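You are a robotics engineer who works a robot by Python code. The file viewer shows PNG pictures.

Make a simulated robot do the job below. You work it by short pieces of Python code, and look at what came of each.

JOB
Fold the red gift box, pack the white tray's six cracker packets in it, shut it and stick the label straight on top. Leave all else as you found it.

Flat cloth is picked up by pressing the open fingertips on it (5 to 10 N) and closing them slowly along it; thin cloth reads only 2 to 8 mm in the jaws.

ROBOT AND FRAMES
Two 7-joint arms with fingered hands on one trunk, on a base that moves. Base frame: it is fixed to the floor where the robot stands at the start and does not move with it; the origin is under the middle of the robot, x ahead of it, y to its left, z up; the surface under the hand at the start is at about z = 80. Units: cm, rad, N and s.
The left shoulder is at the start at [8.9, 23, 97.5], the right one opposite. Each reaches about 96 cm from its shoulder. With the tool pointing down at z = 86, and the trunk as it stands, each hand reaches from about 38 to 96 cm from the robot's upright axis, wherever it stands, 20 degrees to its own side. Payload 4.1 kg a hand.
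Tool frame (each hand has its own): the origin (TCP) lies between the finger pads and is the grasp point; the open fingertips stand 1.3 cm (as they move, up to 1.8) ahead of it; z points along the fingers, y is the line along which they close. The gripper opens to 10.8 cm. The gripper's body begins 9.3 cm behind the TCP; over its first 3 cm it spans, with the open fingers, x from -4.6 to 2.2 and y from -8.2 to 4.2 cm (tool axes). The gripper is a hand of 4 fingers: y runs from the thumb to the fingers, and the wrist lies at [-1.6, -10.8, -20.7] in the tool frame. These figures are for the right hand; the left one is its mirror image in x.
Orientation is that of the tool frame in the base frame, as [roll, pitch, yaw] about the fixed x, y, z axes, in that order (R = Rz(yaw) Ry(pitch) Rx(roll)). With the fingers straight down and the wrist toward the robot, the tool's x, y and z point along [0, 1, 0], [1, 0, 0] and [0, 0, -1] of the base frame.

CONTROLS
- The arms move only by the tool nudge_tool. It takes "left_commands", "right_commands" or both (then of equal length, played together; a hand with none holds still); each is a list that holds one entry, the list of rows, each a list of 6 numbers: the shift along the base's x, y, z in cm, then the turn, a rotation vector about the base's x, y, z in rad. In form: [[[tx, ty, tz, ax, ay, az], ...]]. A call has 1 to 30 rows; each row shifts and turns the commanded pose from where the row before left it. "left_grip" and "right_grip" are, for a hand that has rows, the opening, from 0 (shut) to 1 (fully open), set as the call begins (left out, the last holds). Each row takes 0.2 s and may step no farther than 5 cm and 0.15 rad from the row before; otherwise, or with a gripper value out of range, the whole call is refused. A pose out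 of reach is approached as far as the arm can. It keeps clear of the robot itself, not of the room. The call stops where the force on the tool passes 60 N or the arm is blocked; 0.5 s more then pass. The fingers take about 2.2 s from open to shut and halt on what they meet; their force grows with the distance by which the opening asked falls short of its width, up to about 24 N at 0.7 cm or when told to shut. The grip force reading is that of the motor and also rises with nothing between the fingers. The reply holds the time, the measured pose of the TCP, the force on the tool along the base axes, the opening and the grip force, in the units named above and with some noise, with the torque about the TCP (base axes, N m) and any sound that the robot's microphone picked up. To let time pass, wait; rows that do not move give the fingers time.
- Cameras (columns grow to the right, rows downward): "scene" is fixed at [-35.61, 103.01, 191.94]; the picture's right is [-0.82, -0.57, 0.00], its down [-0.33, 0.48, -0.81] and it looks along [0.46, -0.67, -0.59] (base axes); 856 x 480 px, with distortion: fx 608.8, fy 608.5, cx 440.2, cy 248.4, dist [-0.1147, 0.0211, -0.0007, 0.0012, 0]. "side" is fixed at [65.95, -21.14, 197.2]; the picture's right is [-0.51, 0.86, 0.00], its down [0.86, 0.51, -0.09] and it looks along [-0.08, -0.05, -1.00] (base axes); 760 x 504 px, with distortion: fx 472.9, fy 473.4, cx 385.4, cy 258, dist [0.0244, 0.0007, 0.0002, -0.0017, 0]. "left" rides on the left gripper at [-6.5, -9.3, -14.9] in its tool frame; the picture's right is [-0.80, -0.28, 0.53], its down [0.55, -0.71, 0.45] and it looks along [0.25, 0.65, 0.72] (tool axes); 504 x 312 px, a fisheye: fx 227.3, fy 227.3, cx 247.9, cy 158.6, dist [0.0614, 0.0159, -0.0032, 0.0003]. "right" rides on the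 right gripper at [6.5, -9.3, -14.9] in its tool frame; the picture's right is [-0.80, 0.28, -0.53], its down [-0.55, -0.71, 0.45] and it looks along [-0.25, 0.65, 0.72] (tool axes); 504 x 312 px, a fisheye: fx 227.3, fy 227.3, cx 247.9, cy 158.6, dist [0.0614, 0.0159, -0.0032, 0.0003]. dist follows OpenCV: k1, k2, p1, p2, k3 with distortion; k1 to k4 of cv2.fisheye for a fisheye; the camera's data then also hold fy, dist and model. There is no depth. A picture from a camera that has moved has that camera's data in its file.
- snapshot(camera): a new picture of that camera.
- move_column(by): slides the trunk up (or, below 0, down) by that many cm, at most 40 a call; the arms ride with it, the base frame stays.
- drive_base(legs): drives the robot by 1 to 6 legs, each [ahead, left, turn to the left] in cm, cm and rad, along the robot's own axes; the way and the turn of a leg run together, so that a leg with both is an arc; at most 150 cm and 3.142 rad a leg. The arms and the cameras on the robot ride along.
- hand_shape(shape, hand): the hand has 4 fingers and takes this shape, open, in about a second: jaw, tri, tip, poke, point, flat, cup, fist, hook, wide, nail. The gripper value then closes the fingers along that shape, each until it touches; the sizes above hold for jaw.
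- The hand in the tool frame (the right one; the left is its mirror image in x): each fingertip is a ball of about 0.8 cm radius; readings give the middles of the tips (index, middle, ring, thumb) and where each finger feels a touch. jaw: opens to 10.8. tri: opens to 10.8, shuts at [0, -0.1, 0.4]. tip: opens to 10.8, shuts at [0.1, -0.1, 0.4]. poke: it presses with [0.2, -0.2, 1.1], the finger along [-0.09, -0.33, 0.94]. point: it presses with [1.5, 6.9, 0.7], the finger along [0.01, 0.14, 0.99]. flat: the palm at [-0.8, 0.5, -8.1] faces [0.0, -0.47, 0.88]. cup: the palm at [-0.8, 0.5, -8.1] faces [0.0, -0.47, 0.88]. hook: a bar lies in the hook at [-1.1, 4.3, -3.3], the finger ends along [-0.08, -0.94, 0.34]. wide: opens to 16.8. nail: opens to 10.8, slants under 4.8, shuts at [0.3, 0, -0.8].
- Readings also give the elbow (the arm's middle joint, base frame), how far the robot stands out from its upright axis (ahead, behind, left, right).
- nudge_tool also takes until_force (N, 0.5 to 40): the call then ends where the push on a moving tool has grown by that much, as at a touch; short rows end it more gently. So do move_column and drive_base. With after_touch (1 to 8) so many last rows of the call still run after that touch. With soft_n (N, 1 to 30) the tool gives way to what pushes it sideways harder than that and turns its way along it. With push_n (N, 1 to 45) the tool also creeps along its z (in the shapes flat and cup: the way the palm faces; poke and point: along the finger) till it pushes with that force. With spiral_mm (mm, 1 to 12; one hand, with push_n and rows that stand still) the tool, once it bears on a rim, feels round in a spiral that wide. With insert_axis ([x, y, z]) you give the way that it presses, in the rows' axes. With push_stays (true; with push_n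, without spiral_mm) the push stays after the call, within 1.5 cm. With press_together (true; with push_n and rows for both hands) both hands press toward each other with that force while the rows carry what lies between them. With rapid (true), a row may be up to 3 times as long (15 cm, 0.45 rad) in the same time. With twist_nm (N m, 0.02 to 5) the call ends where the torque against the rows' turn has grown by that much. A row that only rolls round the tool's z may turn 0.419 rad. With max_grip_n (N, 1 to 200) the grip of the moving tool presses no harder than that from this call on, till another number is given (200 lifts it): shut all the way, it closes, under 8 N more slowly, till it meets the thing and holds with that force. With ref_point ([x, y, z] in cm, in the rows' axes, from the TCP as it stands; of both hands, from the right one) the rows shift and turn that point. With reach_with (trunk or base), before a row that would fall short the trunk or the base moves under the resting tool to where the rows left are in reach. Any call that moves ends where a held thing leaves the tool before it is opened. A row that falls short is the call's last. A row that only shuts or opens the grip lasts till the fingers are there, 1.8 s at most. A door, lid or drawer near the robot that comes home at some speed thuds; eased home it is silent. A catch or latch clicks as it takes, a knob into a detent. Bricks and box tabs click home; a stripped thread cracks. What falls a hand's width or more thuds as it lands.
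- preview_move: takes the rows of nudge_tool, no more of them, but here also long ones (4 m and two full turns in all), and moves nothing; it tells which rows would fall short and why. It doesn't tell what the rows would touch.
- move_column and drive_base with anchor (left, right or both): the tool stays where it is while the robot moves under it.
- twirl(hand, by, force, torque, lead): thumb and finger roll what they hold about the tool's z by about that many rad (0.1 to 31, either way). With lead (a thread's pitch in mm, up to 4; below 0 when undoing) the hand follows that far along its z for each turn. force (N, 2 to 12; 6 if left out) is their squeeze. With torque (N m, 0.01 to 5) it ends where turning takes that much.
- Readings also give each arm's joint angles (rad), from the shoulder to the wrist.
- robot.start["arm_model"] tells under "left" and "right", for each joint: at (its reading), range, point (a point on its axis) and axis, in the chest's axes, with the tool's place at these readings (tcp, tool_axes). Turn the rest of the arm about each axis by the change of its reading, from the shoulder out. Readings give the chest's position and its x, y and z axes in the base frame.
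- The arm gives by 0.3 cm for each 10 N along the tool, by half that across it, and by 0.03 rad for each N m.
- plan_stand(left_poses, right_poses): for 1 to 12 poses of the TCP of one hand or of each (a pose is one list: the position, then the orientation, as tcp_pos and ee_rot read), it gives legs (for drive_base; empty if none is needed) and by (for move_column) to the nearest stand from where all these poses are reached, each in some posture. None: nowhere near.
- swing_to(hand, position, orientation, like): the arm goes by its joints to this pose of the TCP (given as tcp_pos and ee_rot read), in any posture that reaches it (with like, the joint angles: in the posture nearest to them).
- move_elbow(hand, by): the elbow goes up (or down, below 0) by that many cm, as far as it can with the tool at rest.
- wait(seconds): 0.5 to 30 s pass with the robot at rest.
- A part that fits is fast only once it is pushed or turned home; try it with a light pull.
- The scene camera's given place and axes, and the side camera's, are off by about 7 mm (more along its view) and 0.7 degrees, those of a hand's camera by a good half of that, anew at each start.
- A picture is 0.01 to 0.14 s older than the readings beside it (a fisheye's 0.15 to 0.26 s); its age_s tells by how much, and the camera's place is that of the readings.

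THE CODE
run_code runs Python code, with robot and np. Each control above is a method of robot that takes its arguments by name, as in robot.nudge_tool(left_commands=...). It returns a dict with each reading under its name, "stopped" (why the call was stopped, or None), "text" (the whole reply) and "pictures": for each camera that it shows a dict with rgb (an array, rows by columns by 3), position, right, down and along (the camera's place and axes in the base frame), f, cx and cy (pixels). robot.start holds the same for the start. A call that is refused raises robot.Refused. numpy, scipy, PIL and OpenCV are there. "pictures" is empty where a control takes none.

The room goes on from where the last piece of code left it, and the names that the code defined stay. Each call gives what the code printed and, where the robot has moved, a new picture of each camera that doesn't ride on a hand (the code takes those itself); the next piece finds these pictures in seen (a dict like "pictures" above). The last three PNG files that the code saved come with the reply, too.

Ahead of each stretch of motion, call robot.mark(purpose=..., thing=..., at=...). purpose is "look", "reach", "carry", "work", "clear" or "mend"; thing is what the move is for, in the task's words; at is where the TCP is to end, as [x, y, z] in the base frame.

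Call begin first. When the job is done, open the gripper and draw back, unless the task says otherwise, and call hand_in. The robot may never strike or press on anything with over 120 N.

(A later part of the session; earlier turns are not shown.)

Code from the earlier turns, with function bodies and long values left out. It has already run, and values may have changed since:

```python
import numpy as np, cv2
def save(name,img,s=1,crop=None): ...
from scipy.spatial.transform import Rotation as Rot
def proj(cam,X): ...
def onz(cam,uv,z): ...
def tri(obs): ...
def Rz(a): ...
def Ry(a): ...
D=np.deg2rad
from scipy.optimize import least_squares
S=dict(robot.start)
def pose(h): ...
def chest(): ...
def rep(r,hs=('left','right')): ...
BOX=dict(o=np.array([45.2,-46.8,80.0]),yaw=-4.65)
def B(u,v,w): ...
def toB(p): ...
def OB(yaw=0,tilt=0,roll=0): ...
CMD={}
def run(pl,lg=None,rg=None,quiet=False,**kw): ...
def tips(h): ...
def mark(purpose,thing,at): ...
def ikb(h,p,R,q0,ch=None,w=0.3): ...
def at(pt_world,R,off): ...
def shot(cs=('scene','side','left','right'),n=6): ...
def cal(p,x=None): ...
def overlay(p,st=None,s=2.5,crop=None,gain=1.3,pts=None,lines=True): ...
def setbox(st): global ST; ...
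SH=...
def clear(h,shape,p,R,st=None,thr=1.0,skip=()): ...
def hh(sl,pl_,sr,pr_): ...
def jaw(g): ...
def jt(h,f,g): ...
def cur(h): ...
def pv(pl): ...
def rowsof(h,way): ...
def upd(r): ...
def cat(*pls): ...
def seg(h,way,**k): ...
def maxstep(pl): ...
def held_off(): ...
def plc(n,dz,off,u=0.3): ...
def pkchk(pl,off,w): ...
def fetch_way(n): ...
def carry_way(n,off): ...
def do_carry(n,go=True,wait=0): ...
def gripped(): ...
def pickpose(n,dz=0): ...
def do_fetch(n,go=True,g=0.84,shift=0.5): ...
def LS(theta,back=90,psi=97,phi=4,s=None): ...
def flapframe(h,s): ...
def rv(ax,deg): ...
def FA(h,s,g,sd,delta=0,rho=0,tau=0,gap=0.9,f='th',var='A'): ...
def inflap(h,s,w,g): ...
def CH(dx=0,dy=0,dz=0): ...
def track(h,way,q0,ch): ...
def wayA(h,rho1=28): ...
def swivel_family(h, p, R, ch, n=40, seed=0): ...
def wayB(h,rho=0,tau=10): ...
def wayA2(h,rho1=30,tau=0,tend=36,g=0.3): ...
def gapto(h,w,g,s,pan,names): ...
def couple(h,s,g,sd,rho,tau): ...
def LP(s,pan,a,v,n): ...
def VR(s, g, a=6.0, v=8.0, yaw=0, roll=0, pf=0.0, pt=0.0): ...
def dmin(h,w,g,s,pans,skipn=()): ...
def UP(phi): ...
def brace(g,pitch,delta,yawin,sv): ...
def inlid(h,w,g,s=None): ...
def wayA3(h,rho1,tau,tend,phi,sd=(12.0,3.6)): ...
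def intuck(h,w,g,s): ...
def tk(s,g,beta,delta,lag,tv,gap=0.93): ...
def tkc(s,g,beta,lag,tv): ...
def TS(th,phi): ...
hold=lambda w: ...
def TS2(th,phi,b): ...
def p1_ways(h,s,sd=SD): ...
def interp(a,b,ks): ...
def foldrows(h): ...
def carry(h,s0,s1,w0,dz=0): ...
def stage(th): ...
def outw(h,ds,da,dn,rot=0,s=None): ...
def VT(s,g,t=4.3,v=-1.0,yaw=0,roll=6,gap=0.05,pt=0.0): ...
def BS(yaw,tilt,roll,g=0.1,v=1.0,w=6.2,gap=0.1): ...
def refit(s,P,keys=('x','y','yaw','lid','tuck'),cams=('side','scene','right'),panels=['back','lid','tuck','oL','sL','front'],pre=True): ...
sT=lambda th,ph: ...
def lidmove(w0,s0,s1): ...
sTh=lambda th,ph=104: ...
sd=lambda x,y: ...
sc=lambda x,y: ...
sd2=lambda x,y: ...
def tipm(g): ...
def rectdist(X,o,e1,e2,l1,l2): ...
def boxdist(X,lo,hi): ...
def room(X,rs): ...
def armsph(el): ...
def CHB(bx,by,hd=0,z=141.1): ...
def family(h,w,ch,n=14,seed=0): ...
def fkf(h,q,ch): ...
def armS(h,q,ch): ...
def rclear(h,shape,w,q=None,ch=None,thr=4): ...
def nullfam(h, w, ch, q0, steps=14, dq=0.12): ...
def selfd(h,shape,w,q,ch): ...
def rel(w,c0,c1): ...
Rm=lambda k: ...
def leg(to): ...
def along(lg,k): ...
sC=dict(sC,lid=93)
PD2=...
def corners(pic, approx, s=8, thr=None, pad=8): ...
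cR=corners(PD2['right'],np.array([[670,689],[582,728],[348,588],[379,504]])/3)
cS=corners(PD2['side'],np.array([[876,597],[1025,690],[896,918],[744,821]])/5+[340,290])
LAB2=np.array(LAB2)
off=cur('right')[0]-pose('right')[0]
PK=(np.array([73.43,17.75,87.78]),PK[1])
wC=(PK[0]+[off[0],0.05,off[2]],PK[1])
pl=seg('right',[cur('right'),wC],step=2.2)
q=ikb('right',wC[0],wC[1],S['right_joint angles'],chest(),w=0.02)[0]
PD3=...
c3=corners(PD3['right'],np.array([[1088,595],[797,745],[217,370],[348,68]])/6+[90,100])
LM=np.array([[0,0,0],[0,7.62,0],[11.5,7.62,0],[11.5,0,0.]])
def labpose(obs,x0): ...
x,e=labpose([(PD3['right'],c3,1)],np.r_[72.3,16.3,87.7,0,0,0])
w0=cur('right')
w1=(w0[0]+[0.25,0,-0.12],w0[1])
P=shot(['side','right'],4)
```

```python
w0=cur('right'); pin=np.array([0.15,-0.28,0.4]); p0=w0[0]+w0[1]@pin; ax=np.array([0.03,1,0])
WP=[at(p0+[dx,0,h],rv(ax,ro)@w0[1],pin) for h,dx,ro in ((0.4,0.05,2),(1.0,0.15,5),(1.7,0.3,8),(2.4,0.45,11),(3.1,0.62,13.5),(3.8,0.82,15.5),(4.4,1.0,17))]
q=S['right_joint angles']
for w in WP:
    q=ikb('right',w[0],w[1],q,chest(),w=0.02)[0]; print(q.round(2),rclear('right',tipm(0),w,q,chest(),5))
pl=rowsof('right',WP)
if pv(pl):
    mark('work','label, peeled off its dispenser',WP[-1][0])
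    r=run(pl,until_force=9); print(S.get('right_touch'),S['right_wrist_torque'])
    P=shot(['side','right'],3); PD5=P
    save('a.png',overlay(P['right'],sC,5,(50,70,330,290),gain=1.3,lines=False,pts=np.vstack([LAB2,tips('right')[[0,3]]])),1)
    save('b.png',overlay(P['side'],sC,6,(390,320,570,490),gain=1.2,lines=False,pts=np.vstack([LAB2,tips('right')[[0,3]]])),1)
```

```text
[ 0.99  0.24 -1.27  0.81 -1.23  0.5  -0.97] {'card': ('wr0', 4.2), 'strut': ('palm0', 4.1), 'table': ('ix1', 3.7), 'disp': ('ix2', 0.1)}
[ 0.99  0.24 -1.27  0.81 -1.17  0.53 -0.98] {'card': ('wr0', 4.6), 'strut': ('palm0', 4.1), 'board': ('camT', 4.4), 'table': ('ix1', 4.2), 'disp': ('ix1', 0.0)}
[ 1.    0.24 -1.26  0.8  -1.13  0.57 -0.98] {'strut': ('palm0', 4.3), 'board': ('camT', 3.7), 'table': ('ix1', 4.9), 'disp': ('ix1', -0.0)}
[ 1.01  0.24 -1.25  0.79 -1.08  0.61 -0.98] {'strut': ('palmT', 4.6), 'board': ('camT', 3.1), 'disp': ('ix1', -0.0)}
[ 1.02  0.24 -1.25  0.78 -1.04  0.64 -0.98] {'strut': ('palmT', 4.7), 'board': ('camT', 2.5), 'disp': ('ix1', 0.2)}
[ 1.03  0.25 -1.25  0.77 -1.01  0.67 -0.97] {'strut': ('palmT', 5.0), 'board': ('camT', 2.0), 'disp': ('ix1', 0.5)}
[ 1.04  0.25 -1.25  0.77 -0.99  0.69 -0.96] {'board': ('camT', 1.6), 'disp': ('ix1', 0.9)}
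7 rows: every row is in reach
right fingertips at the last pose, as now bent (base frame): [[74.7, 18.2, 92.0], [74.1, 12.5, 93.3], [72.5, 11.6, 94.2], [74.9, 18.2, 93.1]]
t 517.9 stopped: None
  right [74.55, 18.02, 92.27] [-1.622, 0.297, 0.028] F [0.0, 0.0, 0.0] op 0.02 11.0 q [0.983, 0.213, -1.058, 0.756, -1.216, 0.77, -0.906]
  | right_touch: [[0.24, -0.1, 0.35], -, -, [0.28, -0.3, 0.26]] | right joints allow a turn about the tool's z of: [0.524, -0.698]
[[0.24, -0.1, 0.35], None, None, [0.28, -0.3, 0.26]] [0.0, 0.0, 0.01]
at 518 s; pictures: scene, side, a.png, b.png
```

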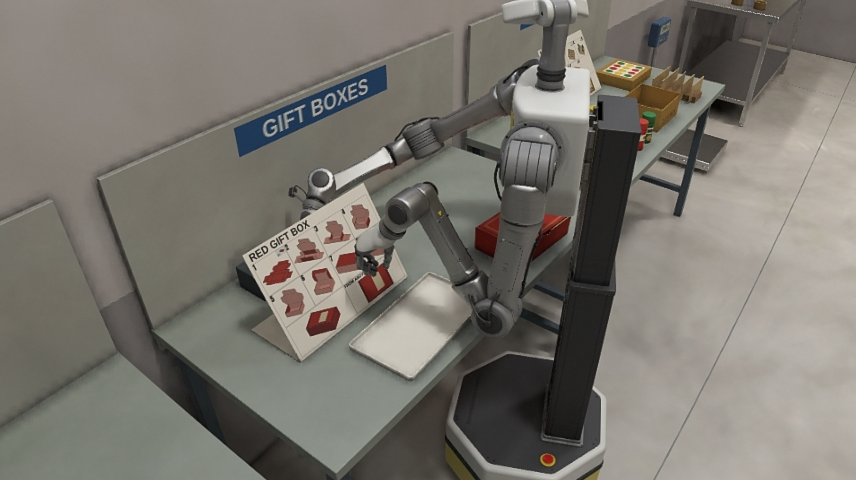

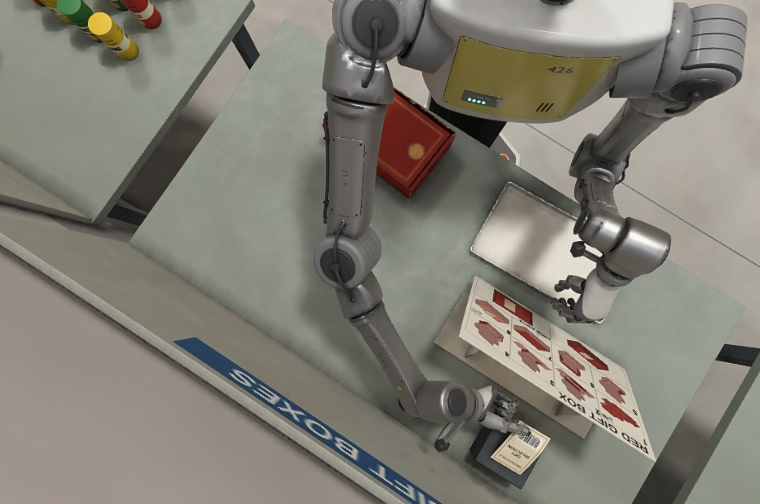

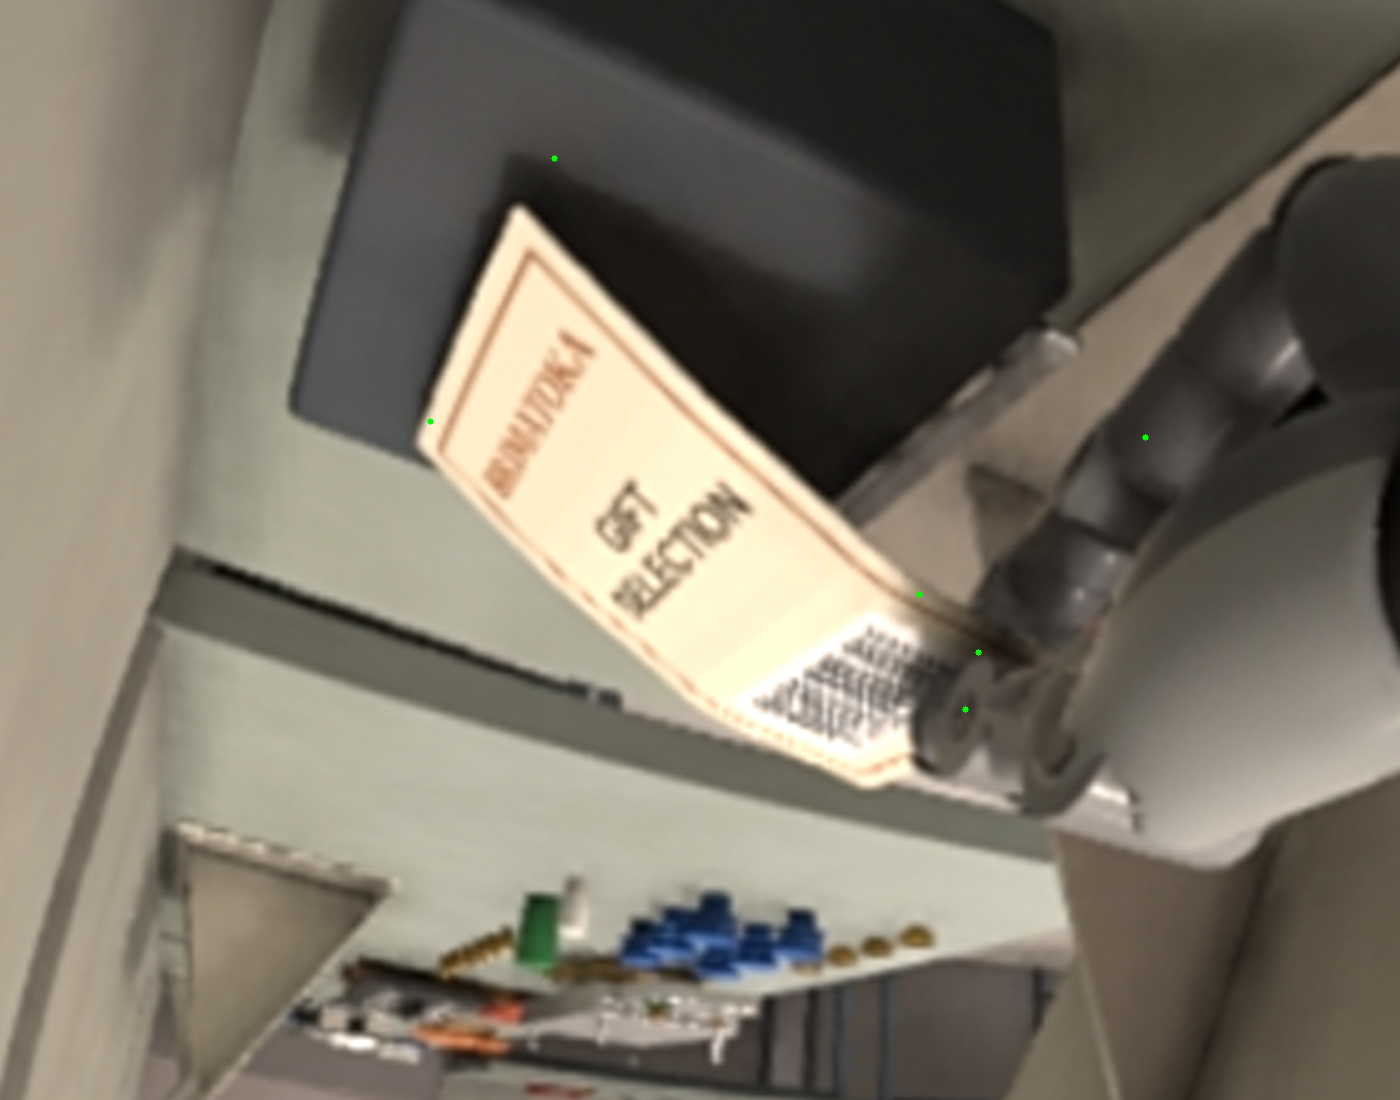

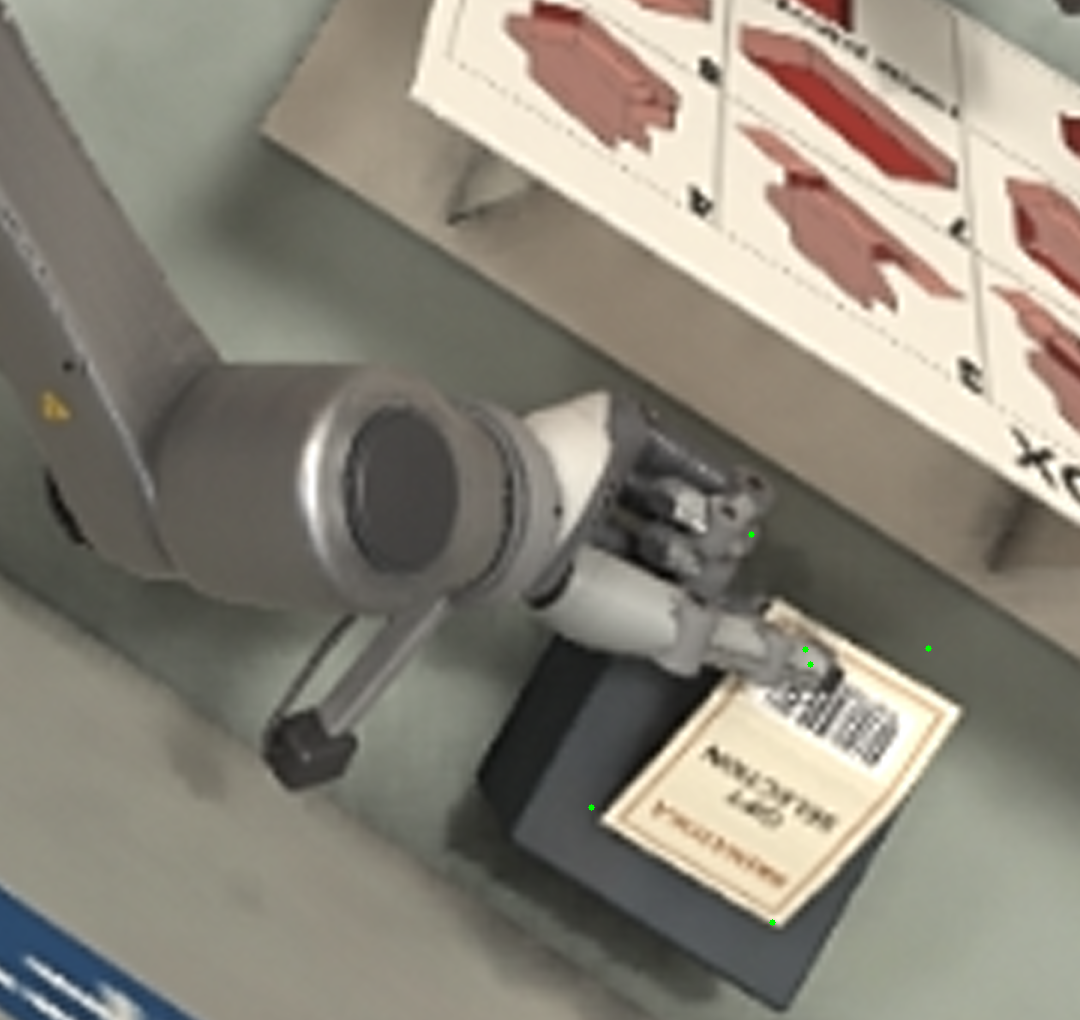

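```python
LW,LL=7.62,11.5
def labpts(x,sv):
    # x: near-right corner (3), rotvec (3), bends (2); sv: rows of (s along, v across)
    R=Rot.from_rotvec(x[3:6]).as_matrix(); sv=np.atleast_2d(sv).astype(float); a=np.r_[0,np.cumsum(x[6:])]; n=len(a); l=LL/n
    X=np.zeros((len(sv),3)); X[:,1]=sv[:,1]
    for i in range(n):
        d=np.clip(sv[:,0]-i*l,0 if i else -9,l if i<n-1 else 99); X[:,0]+=d*np.cos(a[i]); X[:,2]-=d*np.sin(a[i])
    return X@R.T+x[:3]
EDG=np.array([(s_,0,0,-1) for s_ in np.linspace(0.4,11.1,24)]+[(s_,LW,0,1) for s_ in np.linspace(0.4,11.1,24)]+[(0,v_,-1,0) for v_ in np.linspace(0.4,7.2,14)]+[(LL,v_,1,0) for v_ in np.linspace(0.4,7.2,14)])
CRN=np.array([[0,0],[0,LW],[LL,LW],[LL,0]])
def labfit(pics,x,rngs=(4,3,2,1.5),prior=None,skip=lambda p,e:False,verbose=True):
    x=np.array(x,float); x0=x.copy()
    for rng in rngs:
        OB_=[]
        for p in pics:
            c=cal(p); g=np.asarray(p['rgb'],np.float32)[...,1]; uv=proj(c,labpts(x,EDG[:,:2])); tg=proj(c,labpts(x,EDG[:,:2]+0.1*EDG[:,[3,2]]))-uv; ou=proj(c,labpts(x,EDG[:,:2]+0.1*EDG[:,2:]))-uv
            n=np.c_[tg[:,1],-tg[:,0]]; n/=np.linalg.norm(n,axis=1)[:,None]; n*=np.sign((n*ou).sum(1))[:,None]; I=[];Q=[]
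            for i in range(len(uv)):
                if skip(p,EDG[i]): continue
                d=np.arange(-rng,rng+0.01,0.1); xy=(uv[i]+d[:,None]*n[i]).astype(np.float32); v=cv2.remap(g,xy[None,:,0],xy[None,:,1],cv2.INTER_CUBIC)[0]; dv=-np.gradient(v); j=dv.argmax()
                if dv[j]>2.0 and 0<j<len(d)-1: I.append(i); Q.append(xy[j])
            OB_.append((c,np.array(I),np.array(Q),n[I]))
        def f(y):
            r=[((proj(c,labpts(y,EDG[I,:2]))-Q)*n).sum(1) for c,I,Q,n in OB_ if len(I)]
            return np.concatenate(r+[(y-x0)*0.05]+([prior(y)] if prior else []))
        s=least_squares(f,x,loss='soft_l1',f_scale=0.3); x=s.x
    if verbose: print([len(o[1]) for o in OB_],'res',round(float(np.median(np.abs(s.fun))),2))
    return x
def labshow(p,x,s_,crop,gain=1.2):
    im=overlay(p,sC,s_,crop,gain=gain,lines=False); c=cal(p); n=len(x)-5
    for a,b in [((0,0),(LL,0)),((0,LW),(LL,LW))]+[((k*LL/n,0),(k*LL/n,LW)) for k in range(n+1)]:
        uv=(proj(c,labpts(x,np.linspace(a,b,25)))-crop[:2])*s_; cv2.polylines(im,[np.round(uv*8).astype(np.int32)],False,(0,200,255),1,cv2.LINE_AA,3)
    return im
def labrep(x):
    R=Rot.from_rotvec(x[3:6]).as_matrix(); p,Rh=pose('right'); pn=(tips('right')[0]+tips('right')[3])/2
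    print('corners',labpts(x,CRN).round(2).tolist()); print('ypr',np.degrees(Rot.from_matrix(R).as_euler('ZYX')).round(1),'bends',np.degrees(x[6:]).round(1),'pinch in label',((pn-x[:3])@R).round(2),'in tool',np.degrees(Rot.from_matrix((Rh@np.array([[1,0,0],[0,0,-1],[0,1,0.]])).T@R).as_euler('ZYX')).round(1))
ob=[(PD5['right'],np.array([[np.nan,np.nan],[868,787],[418,440],[520,205]])/5+[50,70]),(PD5['side'],np.array([[775,600],[962,710],[778,928],[603,822]])/6+[390,320])]
def f(x): 
    r=np.concatenate([(proj(cal(p),labpts(x,CRN))-uv).ravel() for p,uv in ob]); return np.r_[r[np.isfinite(r)],(x[6:]-[0.2,0.1])*3]
xl=least_squares(f,np.r_[73.5,16.4,92.6,0,0.2,0,0.2,0.1]).x; labrep(xl)
sk=lambda p,e: (e[1]==0 and e[0]<3.2) or (e[0]==0 and e[1]<(5.8 if p['name']=='right' else 0))
xl=labfit([PD5['right'],PD5['side']],xl,skip=sk); labrep(xl)
save('a.png',np.hstack([labshow(PD5['right'],xl,5,(110,90,290,250)),labshow(PD5['side'],xl,10,(480,405,565,485))]),1)
```

```text
corners [[73.57, 16.35, 93.0], [73.59, 23.97, 92.64], [84.13, 23.73, 88.33], [84.11, 16.12, 88.69]]
ypr [-0.7 11.6 -2.8] bends [12.6  6.6] pinch in label [ 1.23  2.1  -0.17] in tool [-2.6 -5.3  0.9]
[57, 69] res 0.17
corners [[73.57, 16.22, 93.1], [73.62, 23.83, 92.76], [84.19, 23.57, 88.53], [84.14, 15.96, 88.87]]
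ypr [-0.9 10.3 -2.6] bends [15.7  2.9] pinch in label [ 1.24  2.24 -0.29] in tool [-2.8 -6.5  1.1]
at 518 s; pictures: a.png
```

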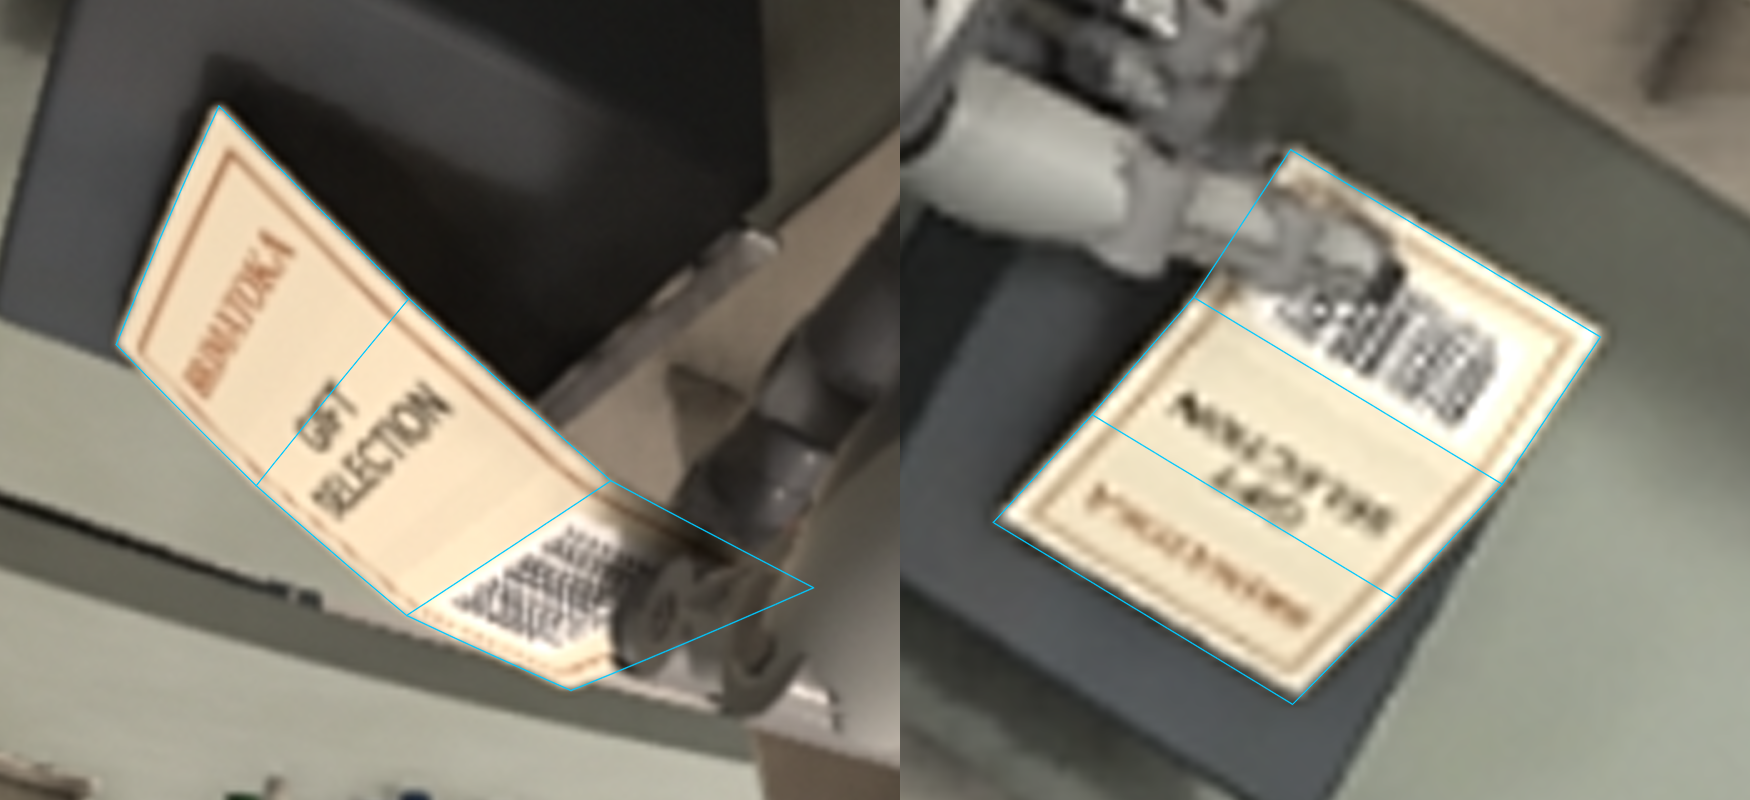

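```python
st=dict(sC,lid=93.0,x=31.45); setbox(st)
def inhand(x):
    p,R=pose('right'); Rl=Rot.from_rotvec(x[3:6]).as_matrix(); return R.T@(x[:3]-p),R.T@Rl
HP,HR=inhand(xl); PINS=np.array([1.24,2.24,0]); print(HP.round(2))
UF,VC,WF=5.75+0.15,-2.0,7.93
def place(a1,a2,a3,lift=0,du=0):
    l=LL/3; a=np.radians([a1,a2,a3]); Rl=Rz(D(BOX['yaw']))@Ry(a[0])
    o=B(UF+du-l*np.cos(a).sum(),VC-LW/2,WF+lift+l*np.sin(a).sum()); R=Rl@HR.T
    return (o-R@HP,R)
def tipc():
    m=dict(SH['nailo']); m['ix']=[[0.9,3.3,-7.9],[0.55,2.6,-3.3],[0.3,1.3,-1.0],[0.18,0.3,0.43]]; m['th']=[list(p) for p in jaw(0)['th']]
    m['mi']=[[-1.1,3.6,-7.9],[-1.1,3.4,-3.3],[-1.0,0.4,-3.4],[-0.9,-0.35,-5.4]]; m['ri']=[[-3.1,3.3,-8.0],[-2.9,3.0,-3.5],[-2.8,0.2,-4.2],[-2.7,-0.8,-6.2]]; return m
PSEQ=[place(25,39,42,3),place(25,39,42),place(34,34,34),place(52,26,9),place(52,36,0)]
def press(u,w=8.8,yaw=-75,tl=20,v=None): return at(B(u,VC if v is None else v,w),OB(yaw,tl,0),jt('left','th',0.1))
for w in PSEQ: print(toB(w[0]).round(1),clear('right',tipc(),w[0],w[1],st,1.5),hh(jaw(0.1),press(3.9),tipc(),w))
for sd_ in ((-12,-35,0,141),(-12,-35,0,130),(-12,-28,0,130),(-20,-35,0,130),(-15,-42,0,130),(-10,-28,0.1,135),(-15,-30,-0.15,130)):
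    ch=CHB(*sd_); q=np.array([0.3,1.2,-1.0,1.8,-1.0,0.8,-1.5]); o=[]
    for w in (PSEQ[0],PSEQ[-1]):
        q,e,m,el=ikb('right',w[0],w[1],q,ch); o.append((round(float(e),1),round(float(m),2),q.round(1).tolist(),el[3].round().tolist()))
    w=press(3.9); q,e,m,el=ikb('left',w[0],w[1],[0.4,0.4,-0.5,1.8,0,-1.2,-0.8],ch)
    print(sd_,o,'L',round(e,1),round(m,2),q.round(1))
```

```text
[-1.23 -0.4  -1.79]
[-2.7 -4.  16.6]  ('ix0', 'th2', 3.3)
[-2.7 -4.  13.6] ix0-sR 1.1, ix0-iR 1.1, ix0-lid 1.3, ix0-dR 1.4, ix0-oR 1.4 ('ix0', 'th1', 3.3)
[-3.  -4.  13.3] ix0-sR 1.0, ix0-iR 1.0, ix0-lid 1.2, ix0-dR 1.2, ix0-oR 1.3, palmT-sR 1.4, palmT-oR 1.4, palmT-iR 1.4, ix0-eFR 1.4 ('ix0', 'th1', 3.4)
[-3.5 -4.  12. ] ix0-sR 0.3, ix0-iR 0.3, palmT-sR 0.4, ix0-lid 0.5, palmT-oR 0.5, palmT-iR 0.5, ix0-dR 0.5, palmT-eFR 0.7, ix0-eFR 0.7, ix0-oR 0.7, palmT-lid 0.9, palmT-dR 0.9 ('ix1', 'th1', 3.3)
[-3.2 -4.  12. ] ix0-sR 0.3, ix0-iR 0.3, palmT-sR 0.4, ix0-lid 0.5, palmT-oR 0.5, palmT-iR 0.5, ix0-dR 0.5, palmT-eFR 0.6, ix0-eFR 0.7, ix0-oR 0.7, palmT-lid 0.8, palmT-dR 0.8 ('ix1', 'th1', 3.1)
(-12, -35, 0, 141) [(0.0, 0.88, [0.4, 0.9, -1.1, 1.6, -1.0, 0.9, -1.2], [9.0, -87.0, 119.0]), (0.0, 0.84, [0.5, 0.8, -1.3, 1.3, -0.7, 1.2, -1.2], [13.0, -83.0, 117.0])] L 0.0 0.75 [ 0.5  0.4 -1.1  1.8  0.9 -0.6 -0.4]
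(-12, -35, 0, 130) [(0.0, 0.62, [0.4, 1.1, -1.0, 1.9, -1.0, 0.9, -1.0], [10.0, -90.0, 114.0]), (0.0, 0.85, [0.5, 1.0, -1.2, 1.7, -0.7, 1.1, -0.9], [13.0, -88.0, 112.0])] L 0.0 0.5 [ 0.6  0.5 -1.1  2.   0.9 -0.7 -0.1]
(-12, -28, 0, 130) [(0.0, 0.66, [0.4, 1.2, -1.0, 1.9, -0.8, 1.0, -1.2], [7.0, -86.0, 118.0]), (0.0, 0.81, [0.5, 1.1, -1.3, 1.6, -0.6, 1.2, -1.1], [11.0, -83.0, 115.0])] L 0.0 0.62 [ 0.7  0.4 -1.2  1.9  0.7 -0.7  0.1]
(-20, -35, 0, 130) [(0.0, 0.84, [0.6, 1.0, -1.1, 1.7, -0.9, 1.0, -1.1], [8.0, -88.0, 115.0]), (0.0, 0.8, [0.7, 0.9, -1.3, 1.4, -0.6, 1.2, -1.0], [10.0, -84.0, 112.0])] L 0.0 0.72 [ 0.7  0.5 -1.1  1.8  1.1 -0.7 -0.3]
(-15, -42, 0, 130) [(0.0, 0.69, [0.6, 0.9, -1.1, 1.8, -1.1, 0.9, -0.8], [13.0, -93.0, 111.0]), (0.0, 0.93, [0.6, 0.8, -1.2, 1.6, -0.7, 1.0, -0.8], [14.0, -90.0, 109.0])] L 0.0 0.49 [ 0.6  0.6 -1.   2.   1.1 -0.8 -0.3]
(-10, -28, 0.1, 135) [(0.0, 0.68, [0.1, 1.3, -0.9, 1.8, -0.8, 0.9, -1.3], [9.0, -85.0, 122.0]), (0.0, 0.85, [0.3, 1.1, -1.2, 1.6, -0.6, 1.2, -1.2], [14.0, -83.0, 119.0])] L 0.0 0.67 [ 0.7  0.3 -1.3  1.8  0.8 -0.6 -0.1]
(-15, -30, -0.15, 130) [(0.0, 0.82, [0.7, 1.0, -1.2, 1.7, -0.9, 1.0, -1.1], [6.0, -86.0, 115.0]), (0.0, 0.74, [0.7, 0.9, -1.4, 1.4, -0.6, 1.3, -1.0], [9.0, -83.0, 113.0])] L 0.0 0.54 [ 0.6  0.6 -1.1  2.   0.8 -0.7  0. ]
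at 518 s; pictures: none, as the robot has not moved
```

```python
STP=(-12,-30,0.0); chQ=CHB(*STP,chest()[0][2]); wHov=place(25,39,42,7); wE=rel(wHov,chQ,chest()); print(wHov[0].round(1),wE[0].round(1))
w0=cur('right'); Rm=lambda k: interp(w0,wE,[k])[0][1]
way=[w0,(w0[0]+[-0.6,-4,2.0],w0[1]),(np.array([73,2,96.]),Rm(0.05)),(np.array([71.8,-12,98.]),Rm(0.3)),(np.array([66,-21,99.8]),Rm(0.7)),wE]
pl=seg('right',way,step=3.6,rstep=0.1); print(maxstep(pl)); q=S['right_joint angles']
GRID=np.array([(a,b) for a in (0,3.83,7.67,11.5) for b in (0,3.8,7.62)])
def labX(w,b=(0.274,0.05)):
    return labpts(np.r_[w[0]+w[1]@HP,Rot.from_matrix(w[1]@HR).as_rotvec(),b],GRID)
for i,(p,R_) in enumerate(zip(*pl['right'])):
    w=(p,R_.as_matrix()); q=ikb('right',w[0],w[1],q,chest(),w=0.05)[0]
    print(i,p.round(1),q.round(1),rclear('right',tipc(),w,q,chest(),5),{k:round(float(v.min()),1) for k,v in room(labX(w),0).items() if v.min()<6})
pv(pl)
```

```text
[ 28.3 -44.3 100.6] [ 57.5 -23.6 100.4]
{'right': (3.34, 0.049, 17)}
0 [74.5 17.8 92.4] [ 1.   0.2 -1.2  0.8 -1.   0.7 -1. ] {'board': ('camT', 1.6), 'disp': ('ix1', 1.9)} {'board': 4.3, 'disp': 1.4}
1 [74.3 16.8 93. ] [ 1.   0.3 -1.2  0.8 -1.   0.7 -0.9] {'board': ('camT', 1.8), 'disp': ('ix1', 2.8)} {'board': 4.5, 'disp': 2.0}
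2 [74.  14.6 94.1] [ 1.   0.4 -1.2  1.  -1.1  0.7 -0.8] {'board': ('camT', 2.1), 'disp': ('ix1', 4.8)} {'board': 4.9, 'disp': 3.2}
3 [73.7 11.4 94.9] [ 1.   0.4 -1.2  1.1 -1.2  0.7 -0.8] {'board': ('camT', 2.4)} {'board': 5.2, 'disp': 3.9}
4 [73.4  8.1 95.3] [ 0.9  0.5 -1.2  1.2 -1.2  0.7 -0.8] {'board': ('camT', 2.6)} {'board': 5.5, 'disp': 4.4}
5 [73.2  4.7 95.7] [ 0.9  0.6 -1.1  1.3 -1.2  0.7 -0.7] {'board': ('camT', 2.7)} {'board': 5.7}
6 [73.   1.4 96.1] [ 0.9  0.7 -1.1  1.4 -1.2  0.7 -0.8] {'board': ('camT', 2.8)} {'board': 6.0}
7 [72.7 -1.9 96.5] [ 0.8  0.8 -1.1  1.4 -1.2  0.8 -0.8] {'board': ('camT', 2.7)} {}
8 [72.5 -5.2 97. ] [ 0.8  0.8 -1.1  1.5 -1.1  0.8 -0.8] {'board': ('camT', 2.6)} {}
9 [72.3 -8.5 97.4] [ 0.7  0.9 -1.1  1.5 -1.1  0.8 -0.9] {'board': ('camT', 2.5)} {}
10 [ 71.8 -11.8  98. ] [ 0.7  1.  -1.1  1.6 -1.   0.8 -0.9] {'board': ('camT', 2.6)} {}
11 [ 70.9 -14.9  98.5] [ 0.7  1.  -1.1  1.6 -0.9  0.9 -1. ] {'board': ('camT', 2.9)} {}
12 [ 69.2 -17.7  99.1] [ 0.6  1.1 -1.1  1.7 -0.9  0.9 -1. ] {'board': ('camT', 4.0)} {}
13 [ 67.  -20.2  99.6] [ 0.6  1.2 -1.   1.7 -0.8  0.9 -1.1] {} {}
14 [ 64.2 -21.9 100. ] [ 0.5  1.2 -1.   1.8 -0.8  1.  -1.1] {} {}
15 [ 61.1 -23.1 100.3] [ 0.5  1.2 -1.   1.9 -0.8  1.  -1.1] {} {}
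16 [ 58.6 -23.5 100.4] [ 0.4  1.2 -1.   1.9 -0.9  1.  -1.1] {} {}
17 [ 57.5 -23.6 100.4] [ 0.4  1.2 -1.   1.9 -0.9  1.  -1. ] {} {}
17 rows: every row is in reach
right fingertips at the last pose, as now bent (base frame): [[57.5, -23.2, 100.0], [58.9, -29.8, 101.0], [57.7, -31.0, 102.2], [58.0, -23.2, 101.0]]
at 518 s; pictures: scene, side
```

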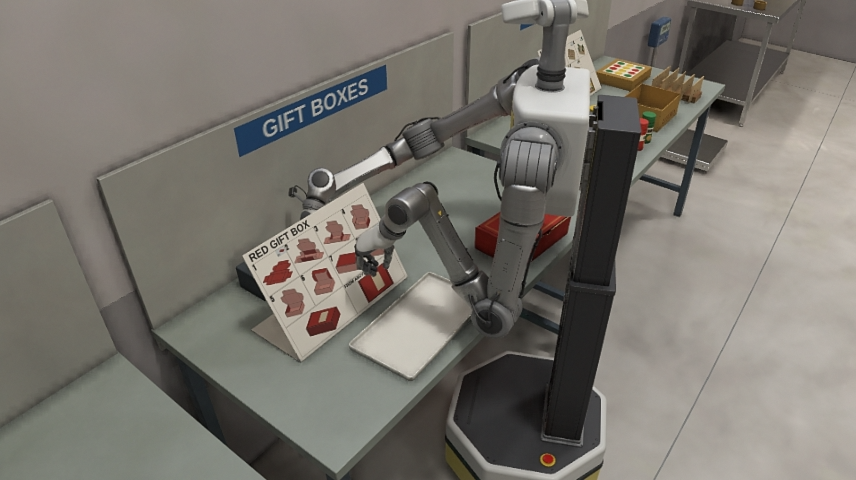

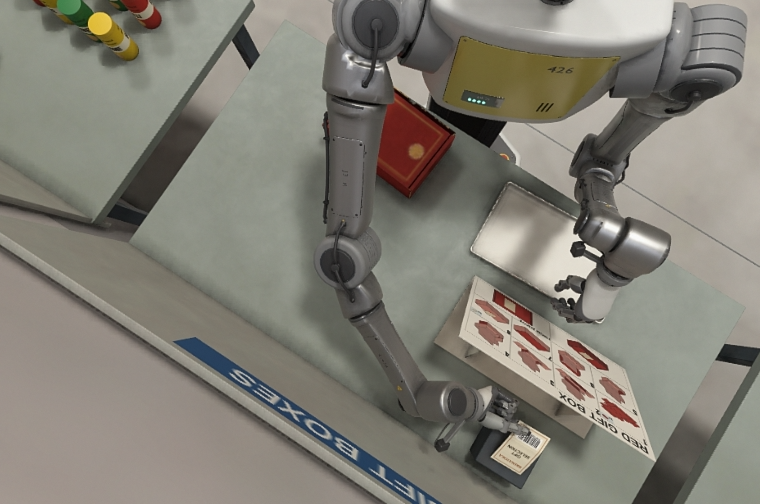

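```python
way=[w0,(w0[0]+[-0.7,-4,2.0],w0[1]),(np.array([72.4,2,96.]),Rm(0.03)),(np.array([70.5,-12,98.]),Rm(0.28)),(np.array([65,-20.5,99.8]),Rm(0.7)),wE]
pl=seg('right',way,step=3.6,rstep=0.1); q=S['right_joint angles']; mn={}
for p,R_ in zip(*pl['right']):
    w=(p,R_.as_matrix()); q=ikb('right',w[0],w[1],q,chest(),w=0.05)[0]
    for k,v in rclear('right',tipc(),w,q,chest(),7).items(): mn[k]=min(mn.get(k,9),v[1])
print(mn)
mark('carry','label',PSEQ[-1][0])
r=run(pl); print(S.get('right_touch'),S['right_fingertips'],S['right_elbow'])
P=shot(['side','right'],3); PD6=P
def xnow(b): 
    p,R=pose('right'); return np.r_[p+R@HP,Rot.from_matrix(R@HR).as_rotvec(),b]
x=labfit([P['right'],P['side']],xnow(xl[6:]),rngs=(7,5,3,2,1.5),skip=sk); labrep(x)
c0=proj(cal(P['side']),labpts(x,[[5.7,3.8]]))[0].round().astype(int)
save('a.png',np.hstack([labshow(P['right'],x,5,(110,90,290,250)),labshow(P['side'],x,8,(c0[0]-55,c0[1]-50,c0[0]+55,c0[1]+50))]),1)
```

```text
{'card': 6.2, 'strut': 4.6, 'board': 1.6, 'disp': 1.9}
t 522.2 stopped: None
  right [57.43, -23.72, 100.6] [-1.562, 0.551, 0.317] F [-0.2, -0.2, -0.5] op 0.02 11.1 q [0.36, 1.213, -0.866, 1.943, -0.939, 1.014, -0.983]
  | right_touch: [[0.09, -0.11, 0.36], -, -, [0.18, -0.24, 0.37]] | right joints allow a turn about the tool's z of: [6.283, -1.92]
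[[0.09, -0.11, 0.36], None, None, [0.18, -0.24, 0.37]] [[0.18, 0.28, 0.43], [-0.9, -0.19, -6.33], [-2.8, -0.34, -7.18], [0.07, -0.66, 0.31]] [54.52, -72.1, 116.9]
[48, 53] res 0.23
corners [[57.07, -25.45, 101.6], [54.97, -18.13, 101.21], [63.68, -16.0, 94.29], [65.78, -23.32, 94.68]]
ypr [14.7 23.8 -3.2] bends [18.4  4.6] pinch in label [ 1.25  1.98 -0.32] in tool [-3.1 -7.7 -1.8]
at 522 s; pictures: scene, side, a.png
```

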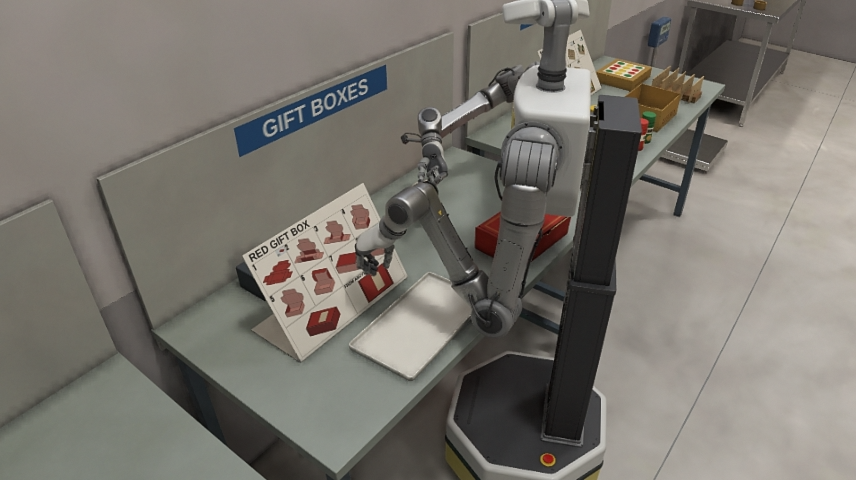

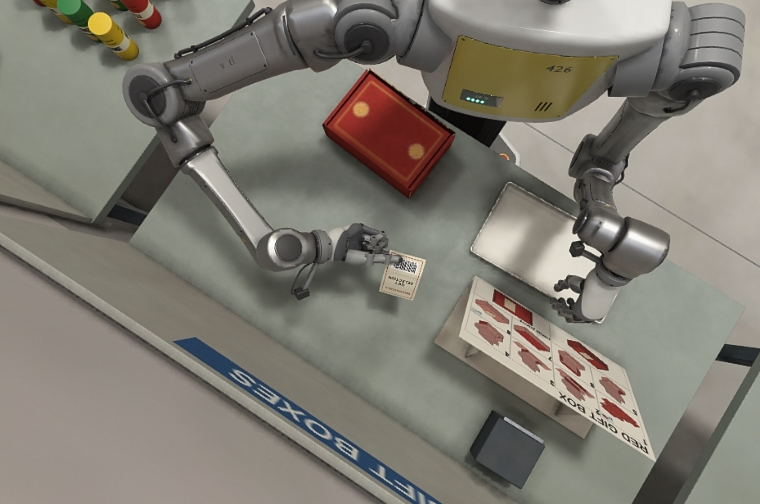

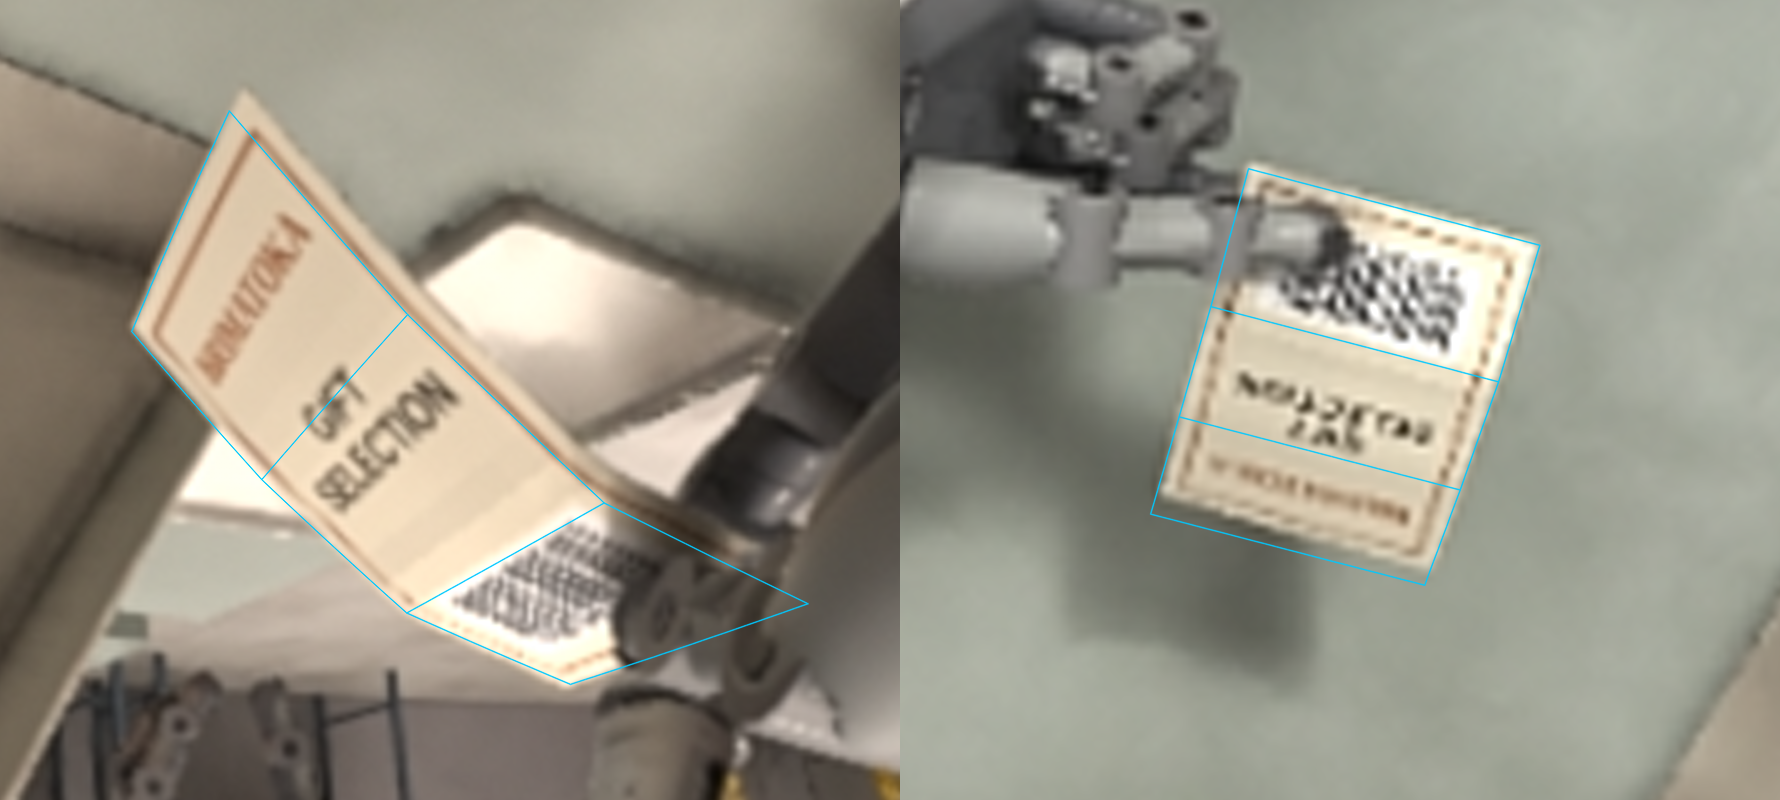

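```python
lg_=leg(STP); print(lg_)
for k in (0.2,0.4,0.6,0.8,1):
    b=along(lg_,k); ch=CHB(*b,chest()[0][2]); o=[]
    for h,shp in (('right',tipc()),('left',jaw(0.1))):
        w=rel(pose(h),chest(),ch); o.append((w[0].round().tolist(),rclear(h,shp,w,S[h+'_joint angles'],ch,9),fkf(h,S[h+'_joint angles'],ch)[0][3].round().tolist()))
    print(np.round(b,2),o)
mark('carry','label',PSEQ[-1][0])
r=upd(robot.drive_base(legs=[[round(v,3) for v in lg_]])); CMD.clear(); rep(r); print(S['robot x, y, heading'])
P=shot(['side','right','scene','left'],4); PD7=P
x=xnow(np.radians([20,4])); c0=proj(cal(P['side']),labpts(x,[[5.7,3.8]]))[0].round().astype(int); print(c0)
save('a.png',np.hstack([overlay(P['right'],st,5,(110,90,290,250),lines=False,gain=1.1),overlay(P['side'],st,8,(c0[0]-55,c0[1]-50,c0[0]+55,c0[1]+50),lines=False,gain=1.1)]),1)
save('b.png',overlay(P['scene'],st,8,(460,150,600,280),lines=False,gain=1.4),1)
```

```text
[-27.6468724218932, 0.13313566027873938, -0.392]
[  9.77 -26.67   0.31] [([53.0, -28.0, 101.0], {}, [46.0, -76.0, 117.0]), ([44.0, 6.0, 96.0], {'strut': ('ix1', 7.7), 'table': ('elb', 7.5)}, [12.0, 3.0, 92.0])]
[  4.44 -28.14   0.24] [([47.0, -33.0, 101.0], {}, [37.0, -80.0, 117.0]), ([41.0, 2.0, 96.0], {}, [9.0, 1.0, 92.0])]
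[ -0.98 -29.19   0.16] [([41.0, -37.0, 101.0], {'box': ('ix0', 8.1)}, [27.0, -83.0, 117.0]), ([38.0, -2.0, 96.0], {}, [6.0, -0.0, 92.0])]
[ -6.48 -29.81   0.08] [([35.0, -41.0, 101.0], {'box': ('ix0', 8.1)}, [17.0, -86.0, 117.0]), ([35.0, -6.0, 96.0], {}, [3.0, -1.0, 92.0])]
[-12. -30.   0.] [([28.0, -44.0, 101.0], {'box': ('ix0', 8.1)}, [7.0, -88.0, 117.0]), ([31.0, -9.0, 96.0], {}, [-0.0, -3.0, 92.0])]
t 524.6 stopped: None
  left [30.41, -10.17, 95.98] [-2.998, 0.205, 1.747] F [-0.1, -0.2, -0.5] op 1.05 0.1 q [0.026, 0.105, -0.257, 2.519, 0.054, -1.974, 0.555]
  right [27.76, -44.95, 100.57] [-1.562, 0.551, -0.07] F [-0.1, 0.1, 1.3] op 0.02 10.6 q [0.36, 1.213, -0.867, 1.943, -0.941, 1.012, -0.983]
  | right_touch: [[0.2, -0.12, 0.38], -, -, [0.24, -0.2, 0.28]]
[-12.02, -30.49, 0.007]
[376 108]
at 525 s; pictures: scene, side, a.png, b.png
```

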